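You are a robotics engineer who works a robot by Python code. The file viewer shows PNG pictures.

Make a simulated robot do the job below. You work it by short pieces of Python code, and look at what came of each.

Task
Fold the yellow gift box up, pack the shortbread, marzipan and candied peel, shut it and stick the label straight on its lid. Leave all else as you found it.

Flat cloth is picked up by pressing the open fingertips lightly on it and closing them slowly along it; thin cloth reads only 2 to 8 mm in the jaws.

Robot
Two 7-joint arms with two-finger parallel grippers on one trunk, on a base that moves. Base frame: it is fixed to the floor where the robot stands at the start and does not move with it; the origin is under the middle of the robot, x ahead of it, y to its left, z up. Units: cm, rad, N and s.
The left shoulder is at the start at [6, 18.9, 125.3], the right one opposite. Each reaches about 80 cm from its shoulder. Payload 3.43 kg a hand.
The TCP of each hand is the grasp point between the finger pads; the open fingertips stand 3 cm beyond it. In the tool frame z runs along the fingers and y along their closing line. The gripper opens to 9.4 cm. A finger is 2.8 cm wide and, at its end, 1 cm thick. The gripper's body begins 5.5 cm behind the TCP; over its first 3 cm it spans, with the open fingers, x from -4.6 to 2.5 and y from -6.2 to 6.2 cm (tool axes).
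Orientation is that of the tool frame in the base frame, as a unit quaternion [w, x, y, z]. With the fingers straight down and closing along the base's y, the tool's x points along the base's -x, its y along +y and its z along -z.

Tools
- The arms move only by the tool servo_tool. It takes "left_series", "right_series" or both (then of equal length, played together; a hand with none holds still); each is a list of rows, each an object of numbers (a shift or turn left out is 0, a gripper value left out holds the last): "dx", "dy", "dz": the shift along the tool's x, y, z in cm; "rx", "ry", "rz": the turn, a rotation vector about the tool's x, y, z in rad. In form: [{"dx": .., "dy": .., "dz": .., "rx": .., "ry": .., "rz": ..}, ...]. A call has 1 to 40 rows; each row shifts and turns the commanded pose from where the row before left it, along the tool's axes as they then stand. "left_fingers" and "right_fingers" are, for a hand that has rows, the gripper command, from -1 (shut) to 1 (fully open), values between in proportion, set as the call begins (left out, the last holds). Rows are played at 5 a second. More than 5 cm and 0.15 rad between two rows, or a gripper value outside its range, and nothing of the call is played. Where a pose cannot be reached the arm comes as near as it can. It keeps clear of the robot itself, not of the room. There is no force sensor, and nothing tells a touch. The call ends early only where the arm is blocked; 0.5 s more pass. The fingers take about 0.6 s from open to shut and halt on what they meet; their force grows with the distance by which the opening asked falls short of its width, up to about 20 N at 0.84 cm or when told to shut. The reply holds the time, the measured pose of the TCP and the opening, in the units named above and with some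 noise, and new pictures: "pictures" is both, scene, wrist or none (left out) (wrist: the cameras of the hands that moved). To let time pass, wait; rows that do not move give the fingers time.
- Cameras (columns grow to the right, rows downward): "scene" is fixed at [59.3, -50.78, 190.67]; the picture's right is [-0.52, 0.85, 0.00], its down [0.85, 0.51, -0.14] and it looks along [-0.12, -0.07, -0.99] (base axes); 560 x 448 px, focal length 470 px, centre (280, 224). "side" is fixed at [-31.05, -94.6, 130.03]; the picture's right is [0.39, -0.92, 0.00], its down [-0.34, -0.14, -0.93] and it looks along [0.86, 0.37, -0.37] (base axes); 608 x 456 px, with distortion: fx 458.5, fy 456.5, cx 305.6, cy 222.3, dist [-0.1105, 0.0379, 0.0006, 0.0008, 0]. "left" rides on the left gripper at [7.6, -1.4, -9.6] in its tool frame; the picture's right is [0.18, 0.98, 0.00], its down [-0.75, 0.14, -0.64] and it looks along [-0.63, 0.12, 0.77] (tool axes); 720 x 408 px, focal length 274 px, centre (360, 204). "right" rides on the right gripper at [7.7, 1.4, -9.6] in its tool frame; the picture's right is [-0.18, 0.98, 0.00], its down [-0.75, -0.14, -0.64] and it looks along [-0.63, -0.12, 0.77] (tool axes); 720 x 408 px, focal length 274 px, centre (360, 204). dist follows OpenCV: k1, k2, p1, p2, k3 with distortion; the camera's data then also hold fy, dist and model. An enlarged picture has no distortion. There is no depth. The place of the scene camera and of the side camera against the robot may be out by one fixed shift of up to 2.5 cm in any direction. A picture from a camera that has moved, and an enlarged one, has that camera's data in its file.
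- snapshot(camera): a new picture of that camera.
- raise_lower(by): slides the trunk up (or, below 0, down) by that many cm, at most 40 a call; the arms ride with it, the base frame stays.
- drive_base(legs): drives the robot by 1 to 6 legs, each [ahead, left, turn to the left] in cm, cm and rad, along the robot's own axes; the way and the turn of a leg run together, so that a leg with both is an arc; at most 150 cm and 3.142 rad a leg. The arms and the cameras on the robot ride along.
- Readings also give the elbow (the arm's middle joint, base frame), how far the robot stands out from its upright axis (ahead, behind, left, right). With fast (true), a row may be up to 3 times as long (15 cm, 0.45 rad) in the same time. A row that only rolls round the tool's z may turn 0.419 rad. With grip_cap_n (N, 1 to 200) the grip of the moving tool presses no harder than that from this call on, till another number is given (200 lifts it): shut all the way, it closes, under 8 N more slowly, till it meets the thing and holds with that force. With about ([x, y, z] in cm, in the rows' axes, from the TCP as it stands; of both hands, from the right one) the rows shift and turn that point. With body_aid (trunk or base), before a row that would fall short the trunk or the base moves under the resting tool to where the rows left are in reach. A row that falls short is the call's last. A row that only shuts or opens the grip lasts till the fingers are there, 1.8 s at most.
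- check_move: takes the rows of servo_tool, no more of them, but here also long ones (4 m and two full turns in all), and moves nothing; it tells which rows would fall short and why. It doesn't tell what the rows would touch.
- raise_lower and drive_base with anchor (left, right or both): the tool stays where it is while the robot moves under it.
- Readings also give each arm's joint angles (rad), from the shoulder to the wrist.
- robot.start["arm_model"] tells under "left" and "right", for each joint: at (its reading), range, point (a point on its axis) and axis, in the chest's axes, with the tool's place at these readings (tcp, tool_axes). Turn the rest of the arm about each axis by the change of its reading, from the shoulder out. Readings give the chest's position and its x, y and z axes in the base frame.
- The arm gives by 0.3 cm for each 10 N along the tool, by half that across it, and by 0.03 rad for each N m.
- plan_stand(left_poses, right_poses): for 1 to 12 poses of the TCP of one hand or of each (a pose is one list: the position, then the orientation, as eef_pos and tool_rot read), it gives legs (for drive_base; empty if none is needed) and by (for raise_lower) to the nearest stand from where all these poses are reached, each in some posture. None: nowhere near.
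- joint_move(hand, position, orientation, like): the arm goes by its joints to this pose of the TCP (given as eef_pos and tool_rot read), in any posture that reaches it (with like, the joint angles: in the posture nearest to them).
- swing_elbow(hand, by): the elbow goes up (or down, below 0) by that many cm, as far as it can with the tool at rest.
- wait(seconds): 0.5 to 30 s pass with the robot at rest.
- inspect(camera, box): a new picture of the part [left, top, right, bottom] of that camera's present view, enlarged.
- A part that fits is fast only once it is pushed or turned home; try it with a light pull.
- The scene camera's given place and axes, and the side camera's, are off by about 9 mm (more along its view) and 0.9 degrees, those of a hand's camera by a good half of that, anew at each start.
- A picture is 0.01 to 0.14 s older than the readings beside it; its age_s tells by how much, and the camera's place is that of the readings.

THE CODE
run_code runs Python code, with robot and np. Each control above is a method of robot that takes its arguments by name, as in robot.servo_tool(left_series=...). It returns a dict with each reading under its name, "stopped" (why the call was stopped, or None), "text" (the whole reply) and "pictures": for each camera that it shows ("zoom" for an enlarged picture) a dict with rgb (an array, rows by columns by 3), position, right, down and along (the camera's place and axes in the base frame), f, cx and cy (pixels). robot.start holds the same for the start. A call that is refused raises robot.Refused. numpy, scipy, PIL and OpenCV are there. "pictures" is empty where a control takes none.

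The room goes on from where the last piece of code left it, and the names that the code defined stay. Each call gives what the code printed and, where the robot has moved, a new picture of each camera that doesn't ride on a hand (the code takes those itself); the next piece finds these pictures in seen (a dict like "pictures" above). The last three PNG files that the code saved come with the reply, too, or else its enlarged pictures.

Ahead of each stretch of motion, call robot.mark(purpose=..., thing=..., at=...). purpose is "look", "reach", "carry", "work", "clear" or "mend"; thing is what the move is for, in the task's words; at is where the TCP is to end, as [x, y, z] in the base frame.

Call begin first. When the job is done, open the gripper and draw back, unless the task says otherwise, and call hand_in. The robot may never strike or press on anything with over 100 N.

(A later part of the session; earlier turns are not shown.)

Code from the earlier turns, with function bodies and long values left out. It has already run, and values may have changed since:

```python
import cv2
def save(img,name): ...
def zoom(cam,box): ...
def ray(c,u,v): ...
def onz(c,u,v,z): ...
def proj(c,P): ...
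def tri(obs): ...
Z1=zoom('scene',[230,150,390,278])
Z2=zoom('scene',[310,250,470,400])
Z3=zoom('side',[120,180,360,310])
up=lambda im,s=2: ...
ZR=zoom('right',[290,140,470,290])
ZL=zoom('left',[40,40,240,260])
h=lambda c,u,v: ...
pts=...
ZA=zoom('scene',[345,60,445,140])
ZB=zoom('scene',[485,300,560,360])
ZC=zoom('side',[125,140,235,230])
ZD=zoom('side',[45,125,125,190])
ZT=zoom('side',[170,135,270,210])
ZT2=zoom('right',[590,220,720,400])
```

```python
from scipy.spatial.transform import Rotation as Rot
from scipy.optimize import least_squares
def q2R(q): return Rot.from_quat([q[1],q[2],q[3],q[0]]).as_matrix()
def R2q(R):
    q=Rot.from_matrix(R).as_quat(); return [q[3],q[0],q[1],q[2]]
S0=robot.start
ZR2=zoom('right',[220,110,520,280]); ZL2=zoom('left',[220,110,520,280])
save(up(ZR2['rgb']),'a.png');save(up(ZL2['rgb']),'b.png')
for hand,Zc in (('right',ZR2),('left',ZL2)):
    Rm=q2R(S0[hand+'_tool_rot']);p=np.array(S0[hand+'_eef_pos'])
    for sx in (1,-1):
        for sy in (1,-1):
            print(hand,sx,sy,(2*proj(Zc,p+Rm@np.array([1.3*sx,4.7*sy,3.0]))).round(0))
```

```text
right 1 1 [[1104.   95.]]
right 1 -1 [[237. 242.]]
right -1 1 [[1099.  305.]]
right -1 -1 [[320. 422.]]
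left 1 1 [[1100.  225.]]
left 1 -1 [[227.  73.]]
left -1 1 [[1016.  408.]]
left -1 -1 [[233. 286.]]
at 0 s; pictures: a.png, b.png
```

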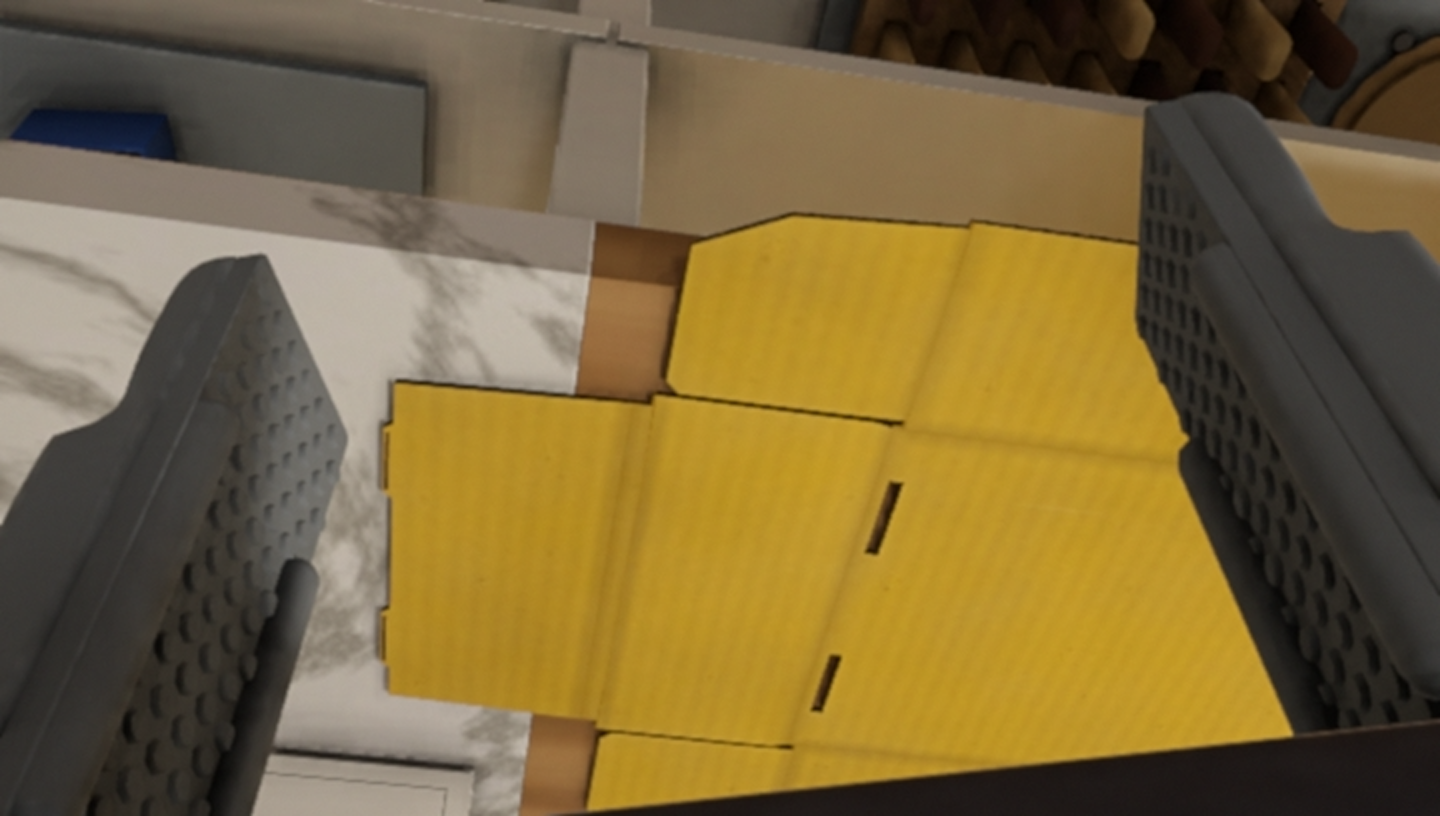

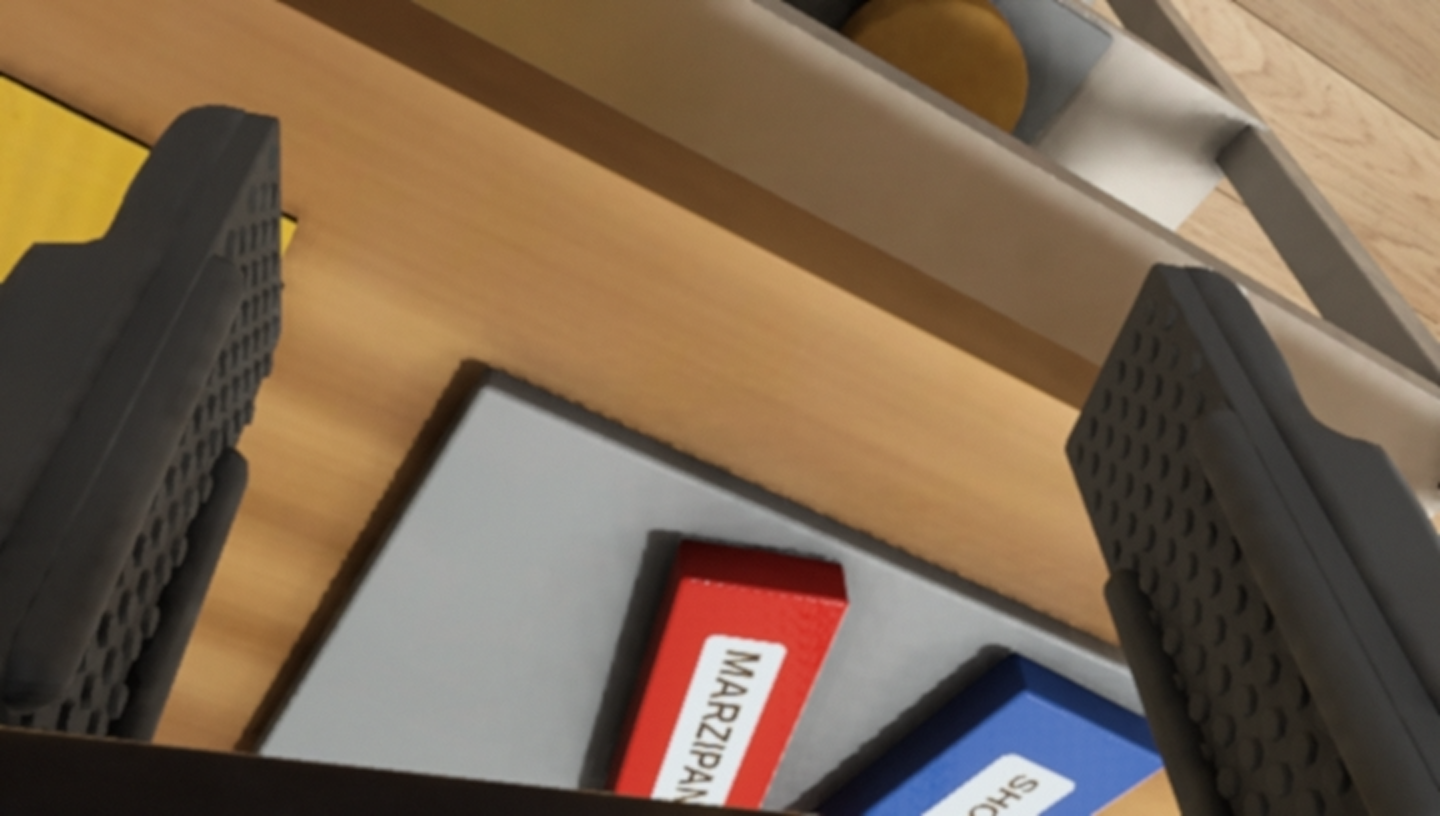

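```python
CAMS=['scene','side','left','right']
CAL={c:np.zeros(6) for c in CAMS}
def corr(c,name,par=None):
    # correction in the camera's own axes
    par=CAL[name] if par is None else par
    A=np.stack([c['right'],c['down'],c['along']],1).astype(float)
    U,_,Vt=np.linalg.svd(A);A=U@Vt
    B=A@Rot.from_rotvec(par[3:]).as_matrix()
    d=dict(c);d['position']=np.asarray(c['position'])+A@par[:3];d['right'],d['down'],d['along']=B.T
    return d
def toolpt(S,hand,p): return np.array(S[hand+'_eef_pos'])+q2R(S[hand+'_tool_rot'])@np.array(p,float)
KN=[] # (camname,pic,u,v,S,hand,(sx,sy),sigma px)
def kn(name,c,u,v,s,S,hand,sx,sy,sig=1.5): KN.append((name,c,u/s,v/s,S,hand,sx,sy,sig))
for (sx,sy,u,v) in [(1,1,1146,107),(1,-1,264,255),(-1,1,1137,326),(-1,-1,347,437)]: kn('right',ZR2,u,v,2,S0,'right',sx,sy)
for (sx,sy,u,v) in [(1,1,1156,264),(1,-1,276,118),(-1,1,1066,452),(-1,-1,281,335)]: kn('left',ZL2,u,v,2,S0,'left',sx,sy)
kn('side',ZC,183,533,1.5,S0,'right',1,1,3);kn('side',ZC,276,494,1.5,S0,'right',-1,1,3);kn('side',ZC,588,607,1.5,S0,'right',1,-1,3)
kn('side',ZD,1184-912,542,1.5,S0,'left',1,1,3);kn('side',ZD,1282-912,514,1.5,S0,'left',-1,1,3);kn('side',ZD,1492-912,591,1.5,S0,'left',1,-1,3)
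kn('scene',ZA,488,553,1.5,S0,'right',-1,1,3);kn('scene',ZA,120,338,1.5,S0,'right',-1,-1,3)
OB={k:[(('scene','side')[i],)+o[i] for i in range(2)] for k,o in pts.items()}
for k,(u,v) in dict(slotFR=(852,424),slotBR=(786,611),inFR=(297,271),inBR=(290,623),bFR=(872,317),bBR=(747,684)).items(): OB[k].append(('right',ZR,u/2,v/2))
for k,(u,v) in dict(slotFL=(384,246),slotBL=(389,496),bFL=(407,108),bBL=(411,594),inFL=(1046,430)).items(): OB[k].append(('left',ZL,u/2,v/2))
keys=list(OB)
def resid(x):
    cal={c:x[6*i:6*i+6] for i,c in enumerate(CAMS)}; zb,w,tz=x[24:27]; sh=x[27:30]; P=x[30:].reshape(-1,2)
    r=[]
    for name,c,u,v,S,hand,sx,sy,sig in KN:
        r+=list((proj(corr(c,name,cal[name]),toolpt(S,hand,[w*sx,S[hand+'_opening']/2*sy,tz]))[0]-[u,v])/sig)
    for k,p in zip(keys,P):
        for name,c,u,v in OB[k]:
            r+=list((proj(corr(c,name,cal[name]),[p[0],p[1],zb])[0]-[u,v])/1.2)
    for name,c in (('scene',Z1),('side',Z3)):
        A=np.stack([c['right'],c['down'],c['along']],1)
        r+=list((A@cal[name][:3]-sh)/0.6)+list(cal[name][3:]/0.01)
    for name in ('left','right'): r+=list(cal[name][:3]/0.3)+list(cal[name][3:]/0.006)
    r+=list(sh/1.3)+[(w-1.3)/0.1,(tz-3)/0.1]
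    return np.array(r)
x0=np.r_[np.zeros(24),88.7,1.3,3,0,0,0,np.array([tri(pts[k])[0][:2] for k in keys]).ravel()]
sol=least_squares(resid,x0); x=sol.x
print('cost',2*sol.cost,len(sol.fun))
cov=np.linalg.inv(sol.jac.T@sol.jac); sd=np.sqrt(np.diag(cov))
for i,c in enumerate(CAMS): CAL[c]=x[6*i:6*i+6].copy(); print(c,CAL[c].round(4))
print('z',x[24],sd[24],'w,tz',x[25:27],'shift',x[27:30])
PB={k:np.r_[p,x[24]] for k,p in zip(keys,x[30:].reshape(-1,2))}
for i,k in enumerate(keys): print(k,PB[k].round(2),sd[30+2*i:32+2*i].round(2))
print(sol.fun[:2*len(KN)].round(1))
```

```text
cost 30.709029557960417 131
scene [ 0.2215 -1.5065  0.7214  0.0133  0.0023 -0.0118]
side [-0.1809  1.1352  0.1643 -0.0062 -0.0024 -0.0018]
left [-0.4842 -0.421   0.0666  0.003  -0.0054  0.0041]
right [-0.2733 -0.2421  0.1204 -0.0059 -0.0058 -0.0019]
z 88.2127980368751 0.135659497547666 w,tz [1.34115845 2.93259223] shift [-0.80793238 -0.2590194  -0.73402548]
slotFR [ 38.25 -50.63  88.21] [0.1  0.08]
slotBR [ 45.85 -53.33  88.21] [0.11 0.09]
inFR [ 30.37 -64.02  88.21] [0.08 0.1 ]
inBR [ 43.6  -68.71  88.21] [0.12 0.12]
bFR [ 34.55 -49.83  88.21] [0.09 0.08]
bBR [ 49.27 -55.02  88.21] [0.12 0.1 ]
slotFL [ 45.67 -29.59  88.21] [0.1  0.08]
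slotBL [ 53.3  -32.31  88.21] [0.12 0.09]
inFL [ 47.92 -14.17  88.21] [0.11 0.08]
inBL [ 61.18 -18.88  88.21] [0.16 0.12]
bFL [ 42.28 -27.85  88.21] [0.09 0.08]
bBL [ 57.02 -33.13  88.21] [0.14 0.09]
[-0.   0.1 -0.  -0.4 -0.3 -0.6  0.4  0.7  0.2  0.2  0.4  0.1 -0.2 -0.5
 -0.6 -0.3  0.5  0.4  0.6 -0.3 -0.7  0.   0.5 -0.1  0.3 -0.3 -0.7 -0.5
 -0.6 -0.6  0.5  0.2]
at 0 s; pictures: none, as the robot has not moved
```

```python
C0=np.mean([PB[k] for k in ('slotFR','slotBR','slotFL','slotBL')],0)
dv=(PB['inFL']+PB['inBL']-PB['inFR']-PB['inBR']); dv/=np.linalg.norm(dv)
TH=np.arctan2(dv[1],dv[0])-np.pi/2
ZB0=88.21; ZT0=87.95
U=np.array([np.cos(TH),np.sin(TH),0]);V=np.array([-np.sin(TH),np.cos(TH),0]);W=np.array([0,0,1.])
O=np.array([C0[0],C0[1],ZT0]); RB=np.stack([U,V,W],1)
print(O,np.degrees(TH))
B2W=lambda p:O+np.asarray(p,float)@RB.T
W2B=lambda p:(np.asarray(p,float)-O)@RB
for k in keys: print(k,W2B(PB[k]).round(2))
def rectify(c,name,ur,vr,z=0.26,s=15,grid=5):
    us=np.arange(ur[1],ur[0],-1/s); vs=np.arange(vr[1],vr[0],-1/s)
    VV,UU=np.meshgrid(vs,us)
    P=B2W(np.stack([UU,VV,np.full_like(UU,z)],-1).reshape(-1,3))
    px=proj(corr(c,name),P).reshape(UU.shape+(2,)).astype(np.float32)
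    im=cv2.remap(c['rgb'],px[...,0]-0.5,px[...,1]-0.5,cv2.INTER_CUBIC).copy()
    if grid:
        ov=im.copy()
        for u in np.arange(np.ceil(ur[0]/grid)*grid,ur[1],grid):
            y=int(round((ur[1]-u)*s)); cv2.line(ov,(0,y),(im.shape[1],y),(0,0,255),1); cv2.putText(im,'%g'%u,(2,y-2),0,0.45,(0,0,255),1);cv2.putText(ov,'%g'%u,(2,y-2),0,0.45,(0,0,255),1)
        for v in np.arange(np.ceil(vr[0]/grid)*grid,vr[1],grid):
            x_=int(round((vr[1]-v)*s)); cv2.line(ov,(x_,0),(x_,im.shape[0]),(0,0,255),1); cv2.putText(im,'%g'%v,(x_+2,12),0,0.45,(0,0,255),1);cv2.putText(ov,'%g'%v,(x_+2,12),0,0.45,(0,0,255),1)
        im=cv2.addWeighted(im,0.65,ov,0.35,0)
    return im
Zall=zoom('scene',[170,150,480,430]); Sc=robot.snapshot(camera='scene')['pictures']['scene']
save(rectify(Zall,'scene',(-18,40),(-30,30),s=20),'a.png')
save(rectify(Sc,'scene',(-60,55),(-75,55),s=8,grid=10),'b.png')
Sd=robot.snapshot(camera='side')['pictures']['side']
Zs=zoom('side',[40,120,300,250])
save(rectify(Zs,'side',(-20,55),(10,80),z=0.8,s=12,grid=10),'c.png')
```

```text
[ 45.76839288 -41.46484792  87.95      ] -19.41394907994452
slotFR [ -4.04 -11.15   0.26]
slotBR [  4.02 -11.16   0.26]
inFR [ -7.02 -26.39   0.26]
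inBR [  7.01 -26.41   0.26]
bFR [ -7.8  -11.62   0.26]
bBR [  7.81 -11.62   0.26]
slotFL [-4.04 11.17  0.26]
slotBL [ 4.06 11.14  0.26]
inFL [-7.04 26.46  0.26]
inBL [ 7.03 26.43  0.26]
bFL [-7.82 11.68  0.26]
bBL [ 7.84 11.6   0.26]
at 0 s; pictures: a.png, b.png, c.png
```

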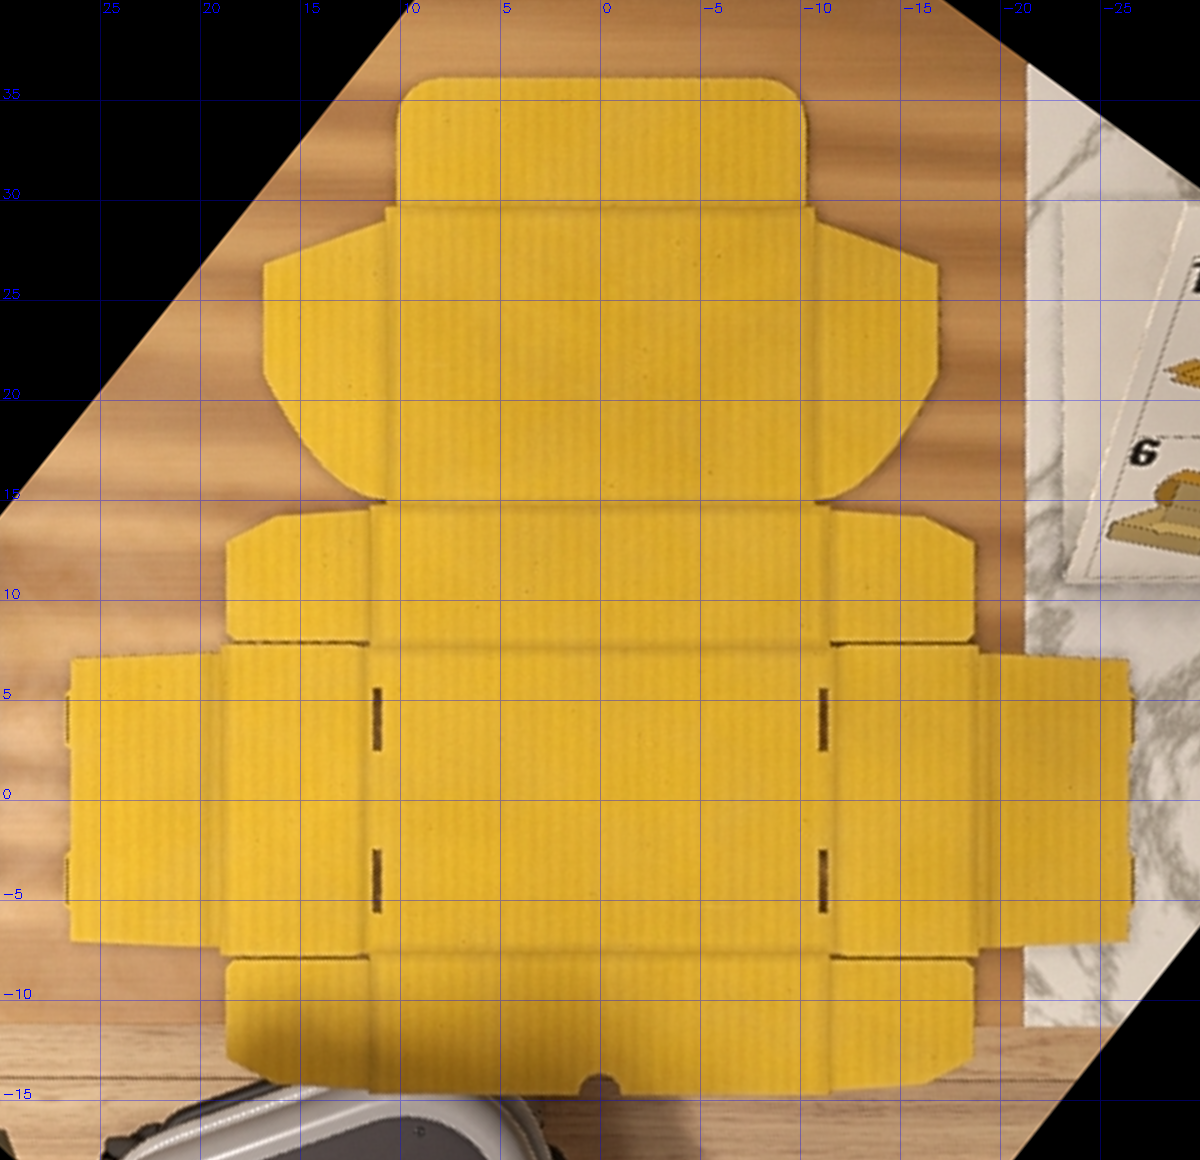

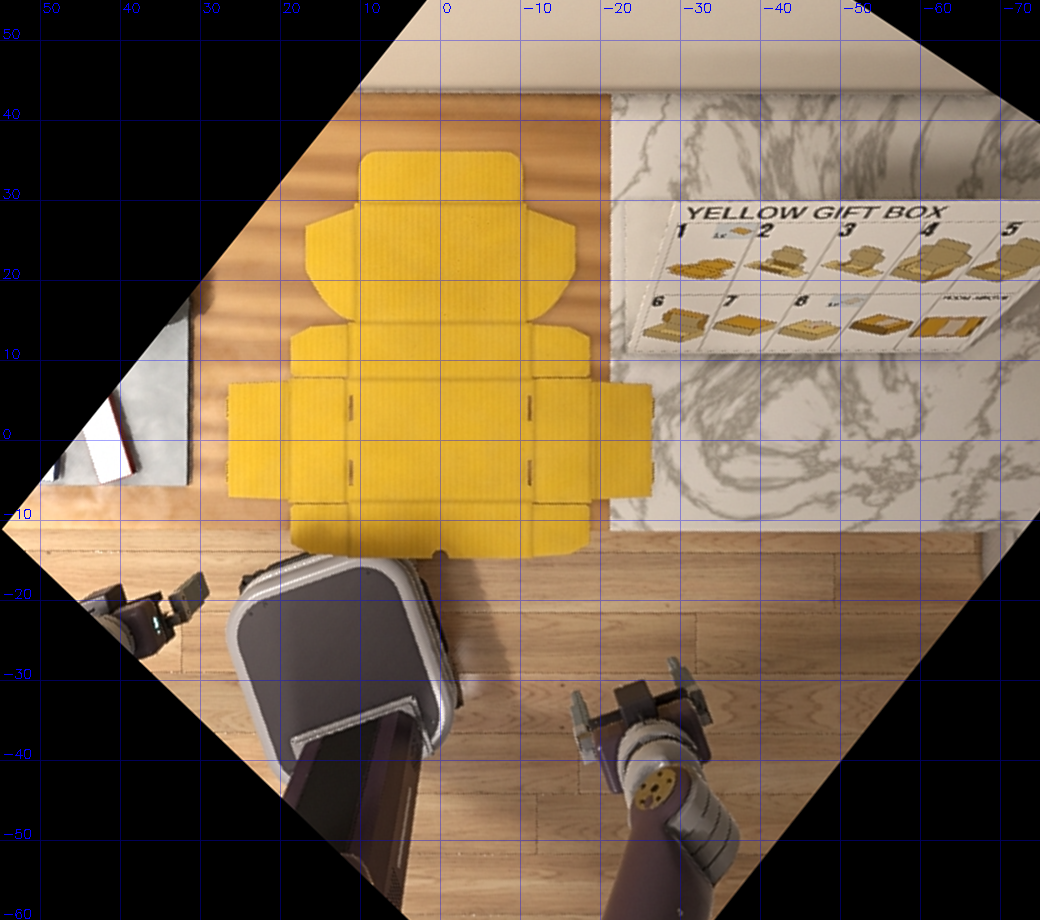

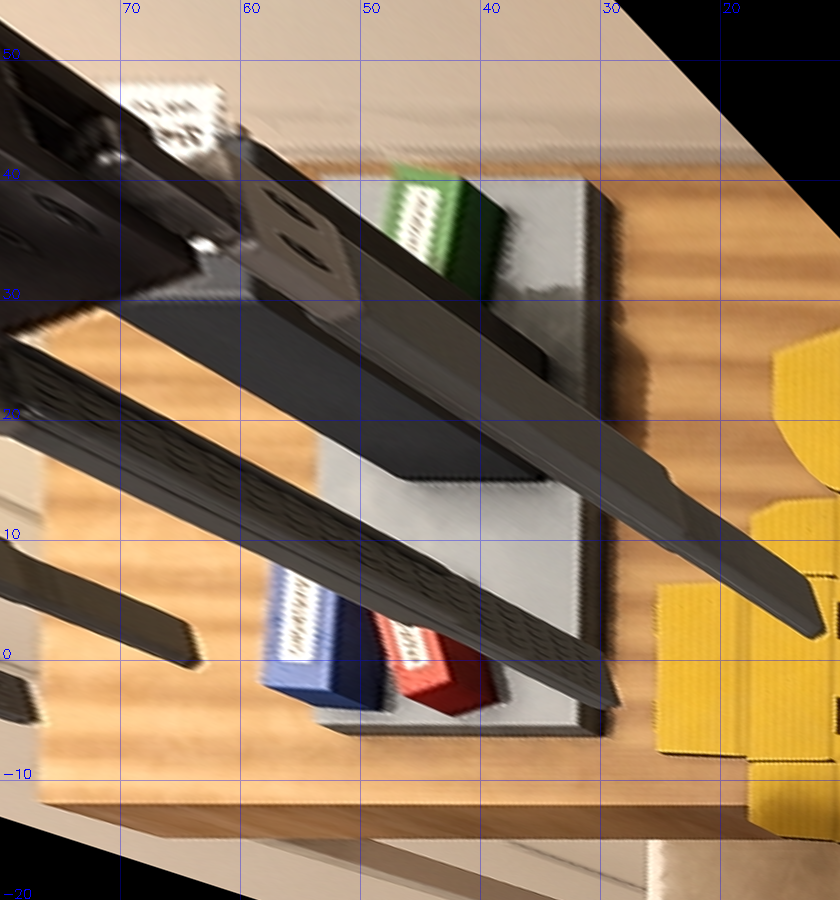

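```python
a=zoom('side',[255,250,345,300]); b=zoom('side',[275,205,365,260]); c=zoom('side',[120,205,200,260])
save(up(a['rgb']),'a.png');save(up(b['rgb']),'b.png');save(up(c['rgb']),'c.png')
```

```text
at 0 s; pictures: a.png, b.png, c.png
```

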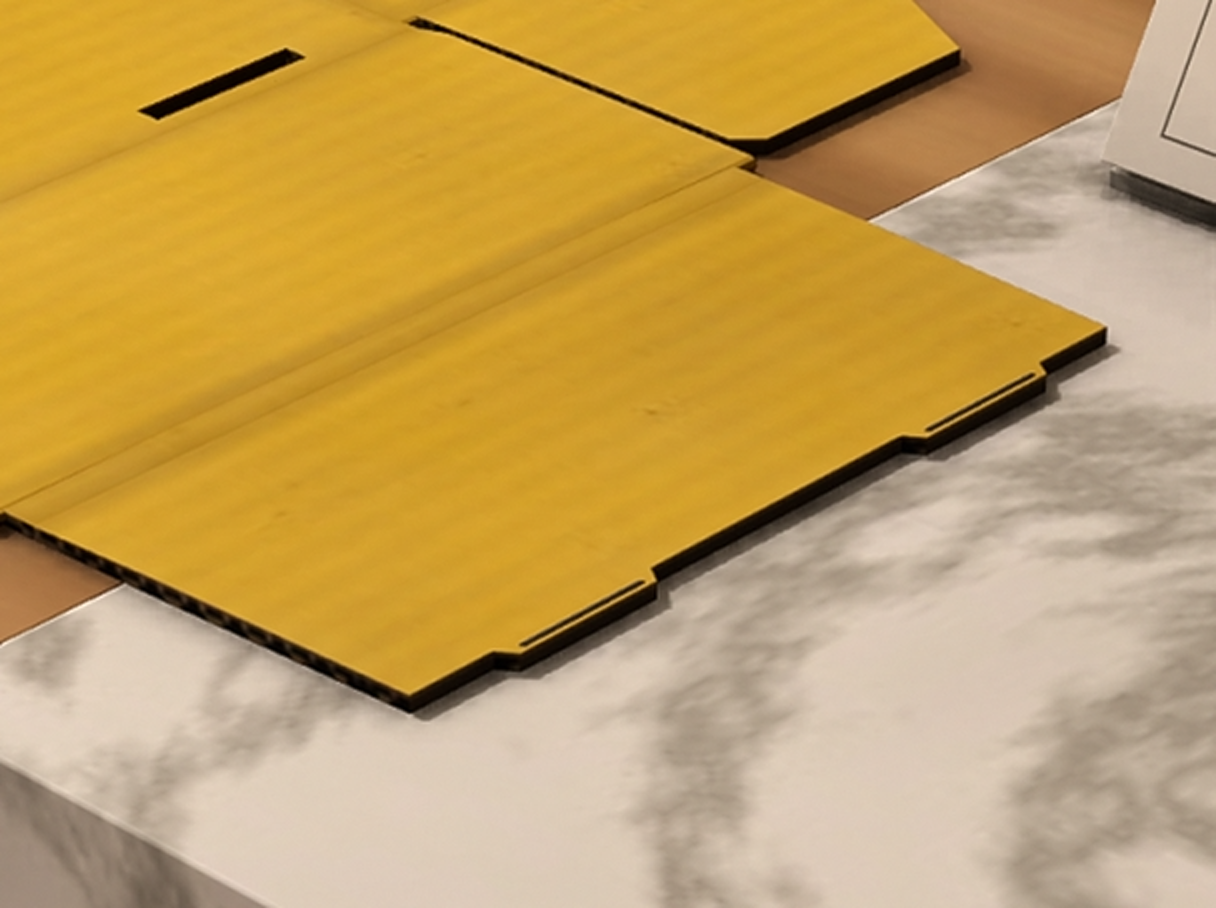

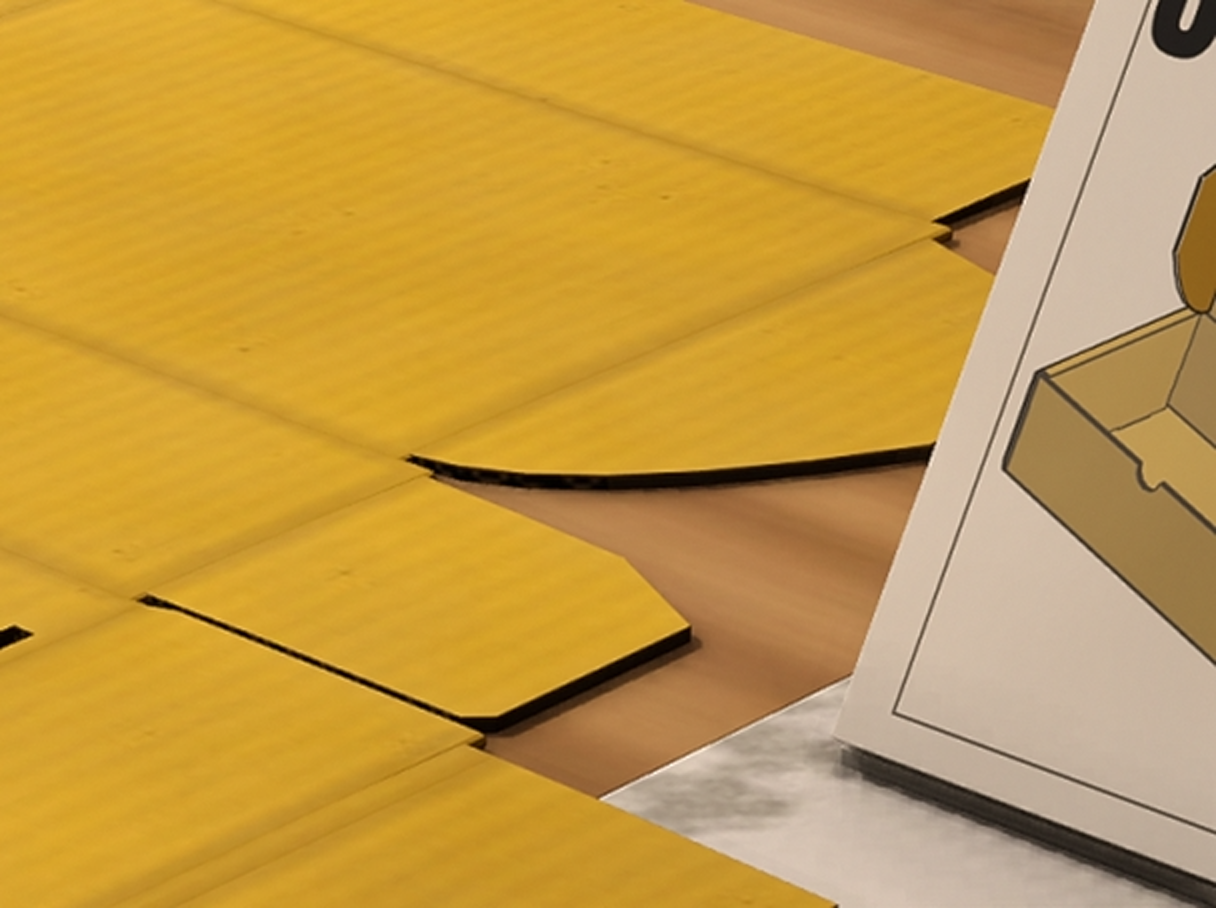

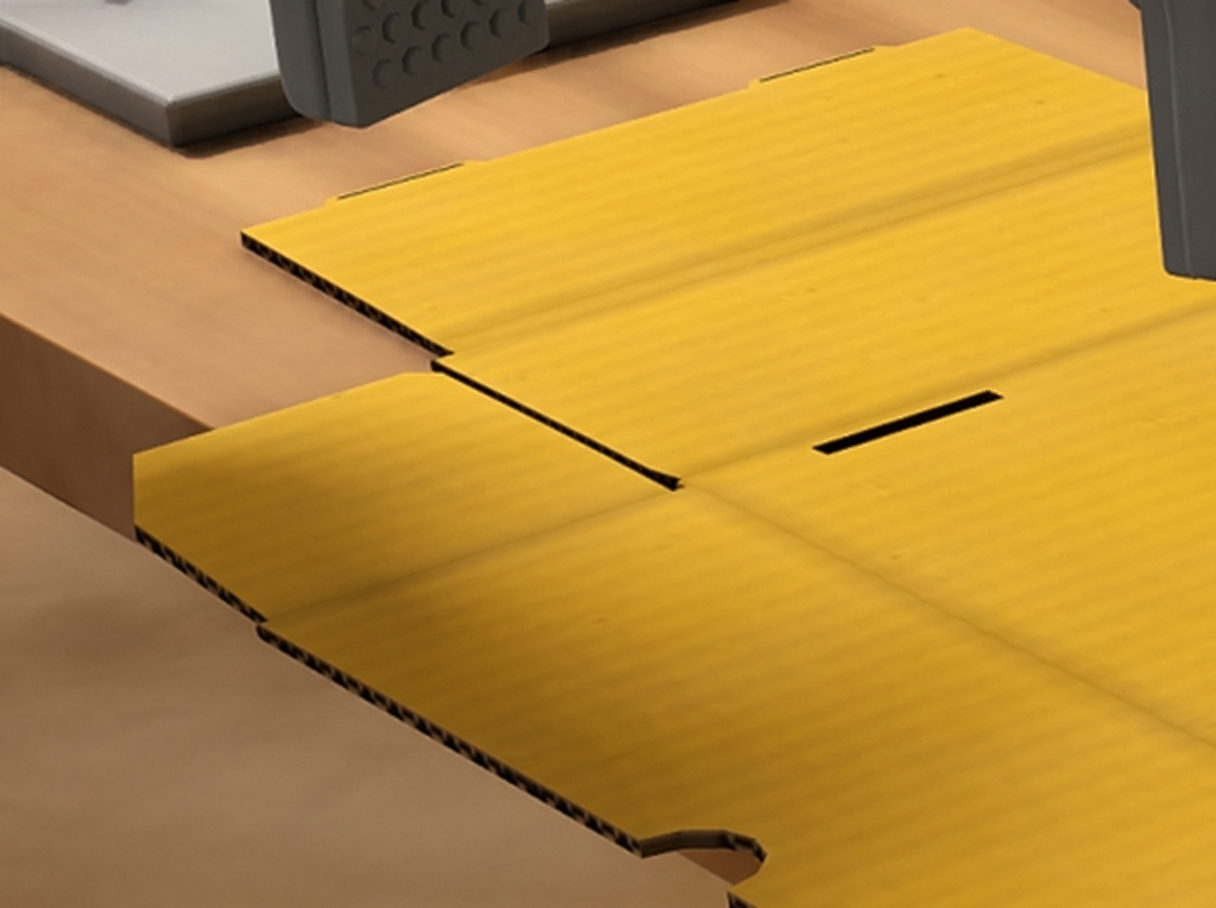

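```python
AM=S0['arm_model']
def rotm(a,t): return Rot.from_rotvec(np.asarray(a,float)/np.linalg.norm(a)*t).as_matrix()
def _rod(a,t):
    K=np.array([[0,-a[2],a[1]],[a[2],0,-a[0]],[-a[1],a[0],0]]);return np.eye(3)+np.sin(t)*K+(1-np.cos(t))*K@K
MOD={}
for hnd in ('left','right'):
    m=AM[hnd]; ax=np.array(m['axis']);ax/=np.linalg.norm(ax,axis=1)[:,None]
    T=np.array(m['tool_axes']).T; u_,_,v_=np.linalg.svd(T)
    MOD[hnd]=dict(at=np.array(m['at']),rng=np.array(m['range']),pt=np.array(m['point']),ax=ax,tcp=np.array(m['tcp']),R=u_@v_)
def fk(hnd,q,full=False):
    m=MOD[hnd];R=np.eye(3);t=np.zeros(3);P=[];A=[]
    for i in range(7):
        P.append(R@m['pt'][i]+t);A.append(R@m['ax'][i])
        Ri=_rod(m['ax'][i],q[i]-m['at'][i]); t=R@(m['pt'][i]-Ri@m['pt'][i])+t; R=R@Ri
    p=R@m['tcp']+t; Rt=R@m['R']
    return (p,Rt,np.array(P),np.array(A)) if full else (p,Rt)
def ik(hnd,p,R,q0,qpref=None,it=60):
    q=np.array(q0,float);lo,hi=MOD[hnd]['rng'].T
    for k in range(it):
        pp,RR,P,A=fk(hnd,q,True)
        e=np.r_[(p-pp)/20,Rot.from_matrix(R@RR.T).as_rotvec()]
        J=np.vstack([np.cross(A,pp-P).T/20,A.T])
        mid=(lo+hi)/2; g=-0.02*((q-mid)/((hi-lo)/2))**5
        act=np.ones(7)
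        for _ in range(3):
            Ja=J*act; Jp=Ja.T@np.linalg.inv(Ja@Ja.T+1e-4*np.eye(6))
            dq=Jp@e+(np.eye(7)-Jp@Ja)@(g*act)*(k<it-10)
            bad=((q+dq<lo+0.03)&(dq<0))|((q+dq>hi-0.03)&(dq>0))
            if not (bad&(act>0)).any(): break
            act[bad]=0
        n=np.abs(dq).max()
        if n>0.2: dq*=0.2/n
        q=np.clip(q+dq,lo+0.02,hi-0.02)
        if n<2e-4: break
    pp,RR=fk(hnd,q)
    return q,np.linalg.norm(p-pp),np.linalg.norm(Rot.from_matrix(R@RR.T).as_rotvec())
for hnd in MOD: print(fk(hnd,S0[hnd+'_joint angles'])[0]+S0['chest position'])
a=zoom('side',[0,0,260,230]); b=zoom('scene',[400,130,560,320])
# overlay a tool-frame grid on the right hand
c=corr(a,'side'); im=up(a['rgb']).copy()
for z in (3,0,-5.5,-8.5,-12,-16,-20.5,-25):
    for x_ in (-6,-3,0,3,6,9,12):
        px=2*proj(c,toolpt(S0,'right',[x_,0,z]))[0]; cv2.circle(im,tuple(int(t) for t in px),2,(0,255,0) if x_ else (255,0,0),-1)
save(im,'a.png'); save(up(b['rgb']),'b.png')
cs=corr(b,'scene')
for z in (5,15,25,30): print(z,[onz(cs,*p,z).round(1) for p in [(130,200),(250,410),(330,400),(200,90)]])
```

```text
[ 40.74281373  -6.74954015 102.9124068 ]
[ 17.26293197 -52.6375038  109.12700161]
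5 [array([  9.7, -34.5,   5. ]), array([29.7, -0.1,  5. ]), array([21.3, 10.3,  5. ]), array([-13.3, -33.9,   5. ])]
15 [array([ 12.3, -35.4,  15. ]), array([31.2, -2.9, 15. ]), array([23.2,  7. , 15. ]), array([ -9.4, -34.9,  15. ])]
25 [array([ 14.9, -36.3,  25. ]), array([32.7, -5.6, 25. ]), array([25.2,  3.7, 25. ]), array([ -5.6, -35.8,  25. ])]
30 [array([ 16.2, -36.8,  30. ]), array([33.5, -7. , 30. ]), array([26.2,  2. , 30. ]), array([ -3.7, -36.3,  30. ])]
at 0 s; pictures: a.png, b.png
```

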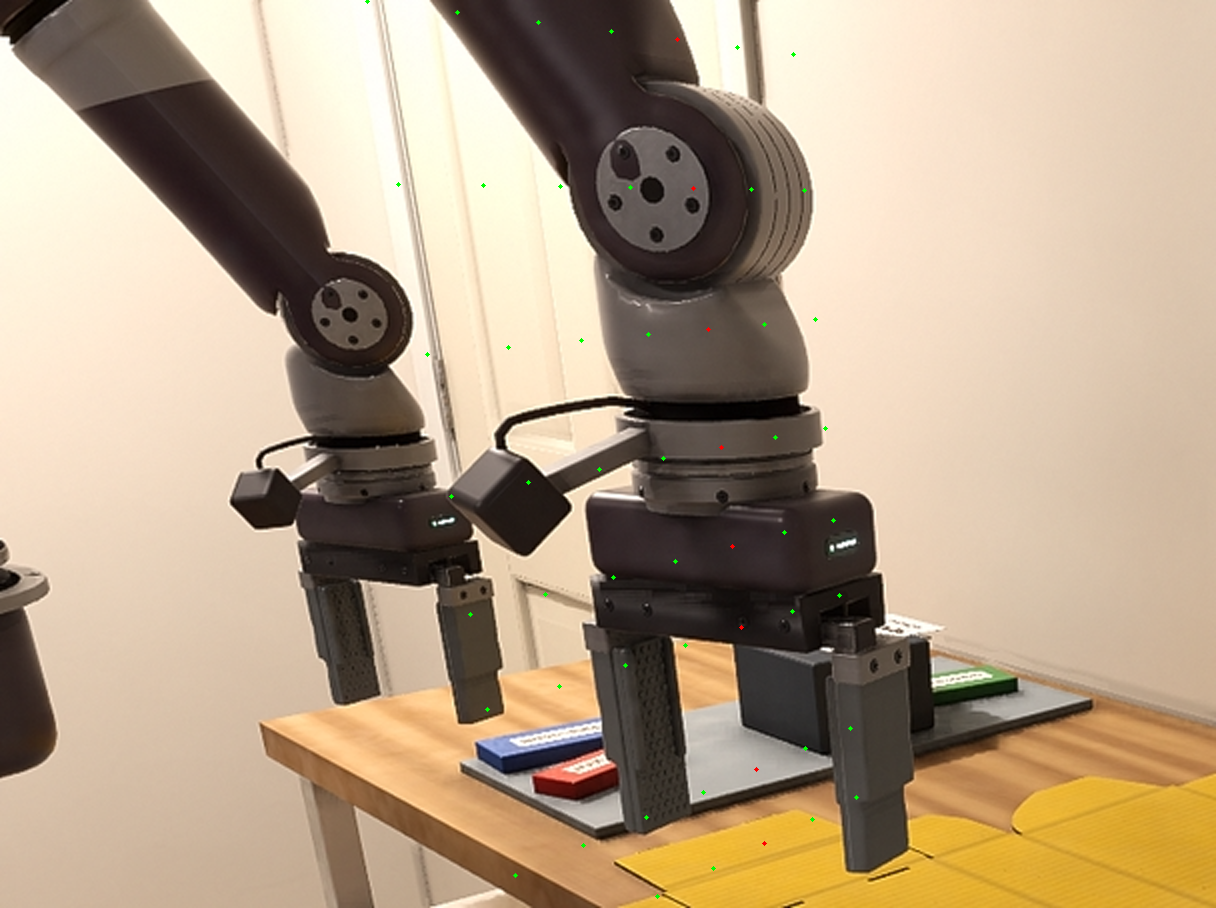

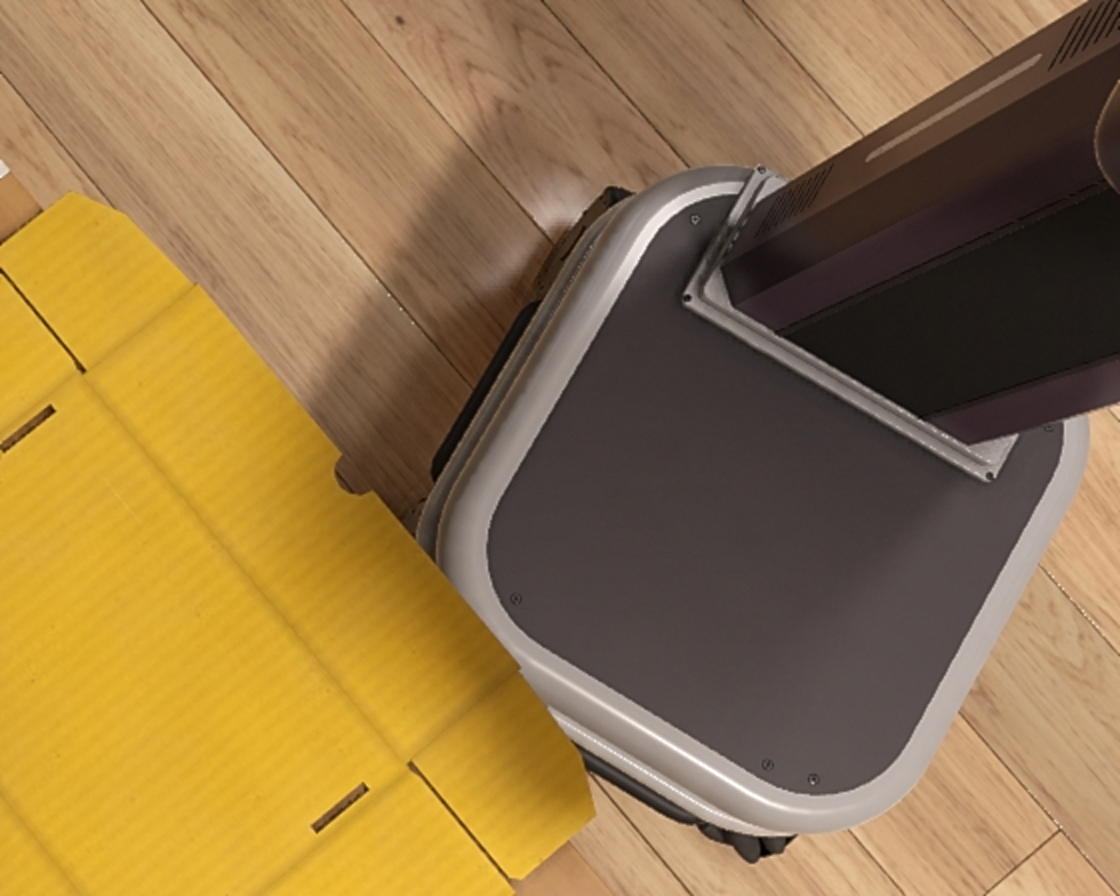

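```python
rad=np.radians; deg=np.degrees
def unit(a): a=np.asarray(a,float); return a/np.linalg.norm(a)
def frame(z,y=None,x=None):
    z=unit(z)
    if y is not None:
        y=np.asarray(y,float); y=unit(y-z*(y@z)); x=np.cross(y,z)
    else:
        x=np.asarray(x,float); x=unit(x-z*(x@z)); y=np.cross(z,x)
    return np.stack([x,y,z],1)
Ru=lambda a:_rod([1,0,0],rad(a)); Rv=lambda a:_rod([0,1,0],rad(a)); Rz=lambda a:_rod([0,0,1],rad(a))
def about(pose,Rm,pt):
    p,R=pose; pt=np.asarray(pt,float); return (pt+Rm@(p-pt),Rm@R)
def shift(pose,d): return (pose[0]+np.asarray(d,float),pose[1])
def tip(t,R): return (np.asarray(t,float)-3*R[:,2],R)   # pose from fingertip centre
def T2chest(pose,stand):
    ur,vr,hd,cz=stand; Rc=Rz(hd); return Rc.T@(pose[0]-np.array([ur,vr,cz-ZT0])),Rc.T@pose[1]
def margin(hnd,q):
    lo,hi=MOD[hnd]['rng'].T; return np.minimum(q-lo,hi-q)
rng_=np.random.default_rng(0)
def seeds(hnd,pose,stand,n=14):
    p,R=T2chest(pose,stand); lo,hi=MOD[hnd]['rng'].T; out=[]
    for i in range(n):
        q,e,er=ik(hnd,p,R,lo+(hi-lo)*(0.1+0.8*rng_.random(7)),it=80)
        if e<0.1 and er<0.01 and not any(np.abs(q-o)[[0,4,6]].max()<0.7 for o in out): out.append(q)
    return out
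def track(hnd,poses,stand,q):
    Q=[];E=[]
    for ps in poses:
        q,e,er=ik(hnd,*T2chest(ps,stand),q,it=30);Q.append(q);E.append(e+20*er)
    return np.array(Q),np.array(E)
def front_path(yaw=35,vg=-4,pull=7,top=125):
    z=np.array([np.cos(rad(yaw)),np.sin(rad(yaw)),0]); R=frame(z,x=[0,-1,0])
    g=tip([-12.4,vg,0.13],R)
    return [shift(g,-5*z),g]+[shift(about(g,Rv(a),[-7.6,0,0.13]),[-pull*min(1,a/90),0,0]) for a in np.arange(8,top+1,9)]
for stand in [(-48,0,0,125),(-48,0,0,135),(-52,0,0,130),(-45,4,0,130)]:
  for yaw in (35,):
    P=front_path(yaw)
    for q in seeds('right',P[0],stand):
        Q,E=track('right',P,stand,q); print(stand,yaw,'err',E.max().round(2),'marg',min(margin('right',a).min() for a in Q).round(2),'step',np.abs(np.diff(Q,axis=0)).max().round(2),Q[0].round(2),Q[-1].round(2))
```

```text
(-48, 0, 0, 125) 35 err 0.0 marg 0.08 step 0.42 [ 0.25  1.34  1.41  0.96 -0.95 -1.93 -2.02] [-0.03  1.18  0.06  1.63 -2.38 -1.02  1.13]
(-48, 0, 0, 135) 35 err 0.0 marg 0.18 step 0.41 [ 0.25  1.85  1.19  0.47 -0.9  -1.81 -1.86] [-0.03  1.46  0.11  1.33 -2.36 -0.99  1.11]
(-52, 0, 0, 130) 35 err 0.0 marg 0.17 step 0.41 [ 0.16  1.53  1.33  0.66 -0.8  -1.83 -1.83] [-0.03  1.39  0.06  1.3  -2.43 -1.11  1.23]
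(-45, 4, 0, 130) 35 err 32.58 marg 0.06 step 0.28 [-2.11  2.07  0.86  1.18  1.53 -1.63 -0.6 ] [-2.11  1.69  1.57  1.27  0.74 -1.94  1.16]
(-45, 4, 0, 130) 35 err 0.0 marg 0.15 step 0.68 [ 1.04  1.63  1.19  0.86 -1.64 -1.53 -2.11] [ 0.07  1.31  0.05  1.66 -2.4  -0.93  1.  ]
at 0 s; pictures: none, as the robot has not moved
```

```python
HM=0.13
def lidT(pose,b,l,f=0,side=1):
    # pose given on the flat blank's dust flap -> folded pose (box frame)
    pose=about(pose,Ru(f*side),[0,10.6*side,HM])
    pose=about(pose,Rv(-(l-b)),[14.8,0,HM])
    return about(pose,Rv(-b),[7.6,0,HM])
def rollT(pose,rho,vp=-24): return about(pose,Ru(rho),[0,vp,0])
def flap_path(pull=8,ug=22,yaw=12,rho=14,f=14,cam=1):
    z=np.array([np.sin(rad(yaw)),-np.cos(rad(yaw)),0]); R=frame(z,x=[cam,0,0])
    g=tip([ug,12.0,HM],R)
    seq=[(0,0,rho)]+[(b,b*0.9,rho*max(0,1-b/50)) for b in (10,20,30,40,50,60,70,80,90)]+[(105,88,0),(122,92,0),(105,85,0),(90,75,0)]
    P=[shift(rollT(lidT(g,b,l,f),r),[-pull,0,0]) for b,l,r in seq]
    return [shift(P[0],-7*P[0][1][:,2])]+P+[shift(P[-1],-7*P[-1][1][:,2])]
def report(hnd,P,stand,n=10):
    for q in seeds(hnd,P[0],stand,n):
        Q,E=track(hnd,P,stand,q)
        if E.max()<3: print('  ',hnd,'err',E.max().round(2),'marg',min(margin(hnd,a).min() for a in Q).round(2),'step',np.abs(np.diff(Q,axis=0)).max().round(2),Q[0].round(2),Q[1].round(2),Q[-1].round(2))
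for stand in [(-46,0,0,125),(-48,2,-12,126),(-46,4,-15,126),(-46,8,-20,126),(-45,4,-12,128)]:
    print(stand)
    report('right',front_path(35,-4,8),stand)
    report('left',flap_path(),stand)
```

```text
(-46, 0, 0, 125)
   left err 0.0 marg 0.07 step 0.4 [ 0.36  1.21  0.2   1.04 -1.98 -1.28 -0.96] [ 0.24  1.29  0.21  0.99 -1.88 -1.2  -0.96] [ 0.59  1.04  1.11  0.57 -1.79 -1.82 -2.47]
(-48, 2, -12, 126)
   left err 0.0 marg 0.04 step 0.29 [ 0.58  1.17  0.25  1.11 -1.96 -1.26 -1.04] [ 0.45  1.25  0.25  1.06 -1.85 -1.18 -1.05] [ 0.82  1.03  1.17  0.57 -1.82 -1.82 -2.52]
(-46, 4, -15, 126)
   right err 0.0 marg 0.04 step 0.45 [ 0.21  1.7   0.59  1.55 -1.18 -1.88 -2.21] [-0.12  1.54  0.81  1.34 -0.83 -1.96 -1.96] [-0.22  1.29 -0.04  1.57 -2.46 -1.08  1.16]
   left err 2.76 marg 0.06 step 0.47 [ 0.62  1.2   0.03  1.45 -1.9  -1.2  -1.19] [ 0.49  1.27  0.05  1.39 -1.77 -1.13 -1.21] [ 0.88  0.94  1.27  0.65 -1.85 -1.8  -2.61]
(-46, 8, -20, 126)
   right err 0.0 marg 0.27 step 0.4 [ 0.32  1.31  1.31  0.87 -1.29 -1.67 -1.91] [ 0.02  1.31  1.26  0.87 -1.   -1.74 -1.82] [-0.22  1.28  0.04  1.41 -2.55 -1.16  1.19]
(-45, 4, -12, 128)
   left err 2.62 marg 0.06 step 0.51 [ 0.56  1.27 -0.01  1.46 -1.88 -1.18 -1.22] [ 0.42  1.35  0.01  1.39 -1.75 -1.12 -1.24] [ 0.82  1.02  1.28  0.55 -1.84 -1.79 -2.61]
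at 0 s; pictures: none, as the robot has not moved
```

```python
def build(hnd):
    m=MOD[hnd]; _,R0,P,A=fk(hnd,np.zeros(7),True); return R0,P,A
GEO={h_:build(h_) for h_ in MOD}
for h_ in GEO: print(h_,GEO[h_][1].round(1).tolist(),GEO[h_][2].round(2).tolist(),GEO[h_][0].round(2).tolist(),fk(h_,np.zeros(7))[0].round(1))
```

```text
left [[5.9, 19.1, -10.0], [5.9, 19.1, 0.0], [5.9, 19.1, 15.9], [9.3, 19.2, 31.8], [5.8, 19.2, 40.4], [5.8, 19.2, 58.8], [5.8, 19.2, 65.8]] [[-0.0, 0.0, 1.0], [-0.0, 1.0, -0.0], [-0.0, 1.0, -0.0], [-0.0, 1.0, -0.0], [0.0, -0.0, -1.0], [-0.0, 1.0, -0.0], [0.0, -0.0, -1.0]] [[1.0, -0.0, -0.0], [0.0, 1.0, 0.0], [0.0, -0.0, 1.0]] [ 5.8 19.3 79.3]
right [[5.9, -18.7, -9.9], [5.9, -18.7, 0.1], [5.9, -18.6, 16.0], [9.3, -18.6, 31.8], [5.9, -18.6, 40.5], [5.8, -18.6, 58.9], [5.8, -18.5, 65.9]] [[0.0, -0.0, -1.0], [0.0, 1.0, -0.0], [0.0, 1.0, -0.0], [0.0, 1.0, -0.0], [-0.0, 0.0, 1.0], [0.0, 1.0, -0.0], [-0.0, 0.0, 1.0]] [[1.0, 0.0, -0.0], [-0.0, 1.0, 0.0], [0.0, -0.0, 1.0]] [  5.8 -18.5  79.4]
at 0 s; pictures: none, as the robot has not moved
```

```python
LO,HI=MOD['left']['rng'].T
PHI=rad(np.arange(40,235,2.5))
def aik(hnd,p,R,br=-1,flip=False):
    s=1 if hnd=='left' else -1
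    w=p-20.5*R[:,2]-np.array([5.9,18.9*s,0]); a=np.arctan2(w[1],w[0]); r=np.hypot(w[0],w[1])
    if flip: a=(a+2*np.pi)%(2*np.pi)-np.pi; r=-r
    ex=r-(-3.45*np.cos(PHI)+27.05*np.sin(PHI)); ez=w[2]-(3.45*np.sin(PHI)+27.05*np.cos(PHI))
    l1=15.9;l2=np.hypot(3.45,15.85);o=np.arctan2(3.45,15.85)
    c=(ex**2+ez**2-l1*l1-l2*l2)/(2*l1*l2); ok=np.abs(c)<=1; t=np.arccos(np.clip(c,-1,1))
    q3=t-o; q2=np.arctan2(ex,ez)-np.arctan2(l2*np.sin(t),l1+l2*np.cos(t)); q4=PHI-q2-q3
    M=_rod([0,0,1],-a)@R; cp,sp=np.cos(PHI),np.sin(PHI)
    N=np.stack([cp[:,None]*M[0]-sp[:,None]*M[2],np.tile(M[1],(len(PHI),1)),sp[:,None]*M[0]+cp[:,None]*M[2]],1)
    q6=br*np.arccos(np.clip(N[:,2,2],-1,1)); A=np.arctan2(br*N[:,1,2],br*N[:,0,2]); C=np.arctan2(br*N[:,2,1],-br*N[:,2,0])
    Q=np.stack([np.full_like(PHI,s*a),q2,q3,q4,-s*A,q6,-s*C],1)
    m=np.minimum(Q-LO,HI-Q).min(1); m=np.minimum(m,np.where(ok,t-0.1,-1)); m[~ok]=-1
    return Q,m
def pathm(hnd,P,stand,br=-1):
    ms=[];qs=[]
    for ps in P:
        Q,m=aik(hnd,*T2chest(ps,stand),br); i=m.argmax(); ms.append(m[i]);qs.append(Q[i])
    qs=np.array(qs); jump=np.abs(np.diff(qs,axis=0)).max() if len(P)>1 else 0
    return min(ms),jump,qs,np.array(ms)
Q,m=aik('left',*fk('left',[0.3,1,0.5,1,-1,-1,0.5])); print(Q[np.abs(PHI-2.5).argmin()].round(2))
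Q,m=aik('right',*fk('right',[0.3,1,0.5,1,-1,-1,0.5])); print(Q[np.abs(PHI-2.5).argmin()].round(2))
res=[]
PR=front_path(35,-4,8)[:12:2]+front_path(35,-4,8)[-2:]; PL=flap_path()[::2]
for ur in (-52,-49,-46,-43,-40):
  for vr in (-4,0,4,8):
    for hd in (0,-8,-16):
      for cz in (122,127,132,137):
        st=(ur,vr,hd,cz); a=pathm('right',PR,st); b=pathm('left',PL,st)
        res.append((min(a[0],b[0]),st,a[0],b[0],a[1],b[1]))
res.sort(key=lambda t:-t[0])
for r_ in res[:14]: print(r_[1],np.round(r_[2:],2))
print([ (r_[1],np.round(r_[2:],2)) for r_ in res if r_[1][2]==0][:6])
```

```text
[ 0.3   0.99  0.54  0.96 -1.01 -1.    0.51]
[ 0.3   0.97  0.55  0.96 -1.   -0.99  0.51]
(-52, 8, 0, 122) [0.29 0.25 1.2  0.47]
(-52, 8, 0, 127) [0.29 0.23 1.36 0.51]
(-52, 8, -8, 127) [0.29 0.23 1.28 0.46]
(-52, 4, 0, 122) [0.22 0.21 1.3  0.47]
(-52, 4, 0, 127) [0.26 0.21 1.38 0.5 ]
(-46, 8, -16, 122) [0.3  0.2  1.25 5.57]
(-49, 4, 0, 127) [0.23 0.2  1.44 0.46]
(-40, 8, 0, 132) [0.43 0.19 1.68 5.56]
(-40, 8, -8, 137) [0.41 0.19 1.7  5.61]
(-43, 8, -8, 122) [0.33 0.19 1.32 5.61]
(-43, 8, -8, 127) [0.36 0.19 1.5  5.61]
(-40, 4, 0, 122) [0.36 0.19 1.42 5.62]
(-40, 4, 0, 127) [0.39 0.19 1.59 5.62]
(-52, 4, -8, 122) [0.22 0.19 1.23 0.45]
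[((-52, 8, 0, 122), array([0.29, 0.25, 1.2 , 0.47])), ((-52, 8, 0, 127), array([0.29, 0.23, 1.36, 0.51])), ((-52, 4, 0, 122), array([0.22, 0.21, 1.3 , 0.47])), ((-52, 4, 0, 127), array([0.26, 0.21, 1.38, 0.5 ])), ((-49, 4, 0, 127), array([0.23, 0.2 , 1.44, 0.46])), ((-40, 8, 0, 132), array([0.43, 0.19, 1.68, 5.56]))]
at 0 s; pictures: none, as the robot has not moved
```

```python
ST=S0
def leg_to(S,ur,vr,hd):
    x0,y0,h0=S['robot x, y, heading']; t=B2W([ur,vr,0]); th=TH+rad(hd)-h0
    d=_rod([0,0,1],-h0)[:2,:2]@(t[:2]-[x0,y0])
    if abs(th)>1e-4:
        A=np.array([[np.sin(th),-(1-np.cos(th))],[1-np.cos(th),np.sin(th)]])/th; d=np.linalg.solve(A,d)
    return [float(d[0]),float(d[1]),float(th)]
def Tpose(S,hnd): return (W2B(S[hnd+'_eef_pos']),RB.T@q2R(S[hnd+'_tool_rot']))
def stand_of(S):
    c=W2B(S['chest position']); ax=np.array(S['chest axes'])[0]
    return (c[0],c[1],deg(np.arctan2(ax[1],ax[0])-TH),S['chest position'][2])
def show(S):
    print('t',S['clock'],'stopped',S['stopped'],'stand',np.round(stand_of(S),2))
    for hnd in ('left','right'):
        p,R=Tpose(S,hnd); print(' ',hnd,'tcp',p.round(2),'tip',(p+3*R[:,2]).round(2),'z',R[:,2].round(3),'y',R[:,1].round(3),'open',S[hnd+'_opening'],'q',np.round(S[hnd+'_joint angles'],2))
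lg=leg_to(ST,-51.5,6.5,0); print(lg)
robot.mark(purpose='reach',thing='yellow gift box',at=[float(a) for a in B2W([-34.3,-46,20.9])])
ST=robot.drive_base(legs=[lg]); print(ST['text']); show(ST)
```

```text
[2.2244735302741776, -18.260523455759298, -0.3398373322595557]
clock: 2.0
left_eef_pos: [34.97, -39.08, 102.72]
left_tool_rot: [-0.001, 0.173, 0.985, 0.002]
left_opening: 9.41
left_joint angles: [-0.639, 0.682, 0.291, 1.566, 0.0, 0.604, 0.639]
left_elbow: [25.12, -24.08, 143.7]
right_eef_pos: [-2.71, -74.07, 108.94]
right_tool_rot: [0.0, 0.173, 0.985, 0.002]
right_opening: 9.39
right_joint angles: [1.25, 0.23, 0.55, 1.745, -0.002, 0.618, -1.248]
right_elbow: [-1.98, -55.62, 149.64]
trunk travel left (down, up): [-82.5, 16.5]
robot x, y, heading: [-1.17, -18.22, -0.348]
stands out: [46.3, 26.5, 27.7, 59.3]
chest position: [-0.91, -18.67, 125.31]
chest axes: [[0.9402, -0.3407, -0.001], [0.3407, 0.9402, 0.0033], [-0.0002, -0.0034, 1.0]]
t 2.0 stopped None stand [-51.6    5.98  -0.51 125.31]
  left tcp [-10.98  -1.34  14.77] tip [-10.99  -1.33  11.77] z [-0.003  0.004 -1.   ] y [0.009 1.    0.004] open 9.41 q [-0.64  0.68  0.29  1.57  0.    0.6   0.64]
  right tcp [-34.88 -46.87  20.99] tip [-34.89 -46.85  17.99] z [-0.001  0.004 -1.   ] y [0.009 1.    0.004] open 9.39 q [ 1.25  0.23  0.55  1.74 -0.    0.62 -1.25]
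at 2 s; pictures: scene, side
```

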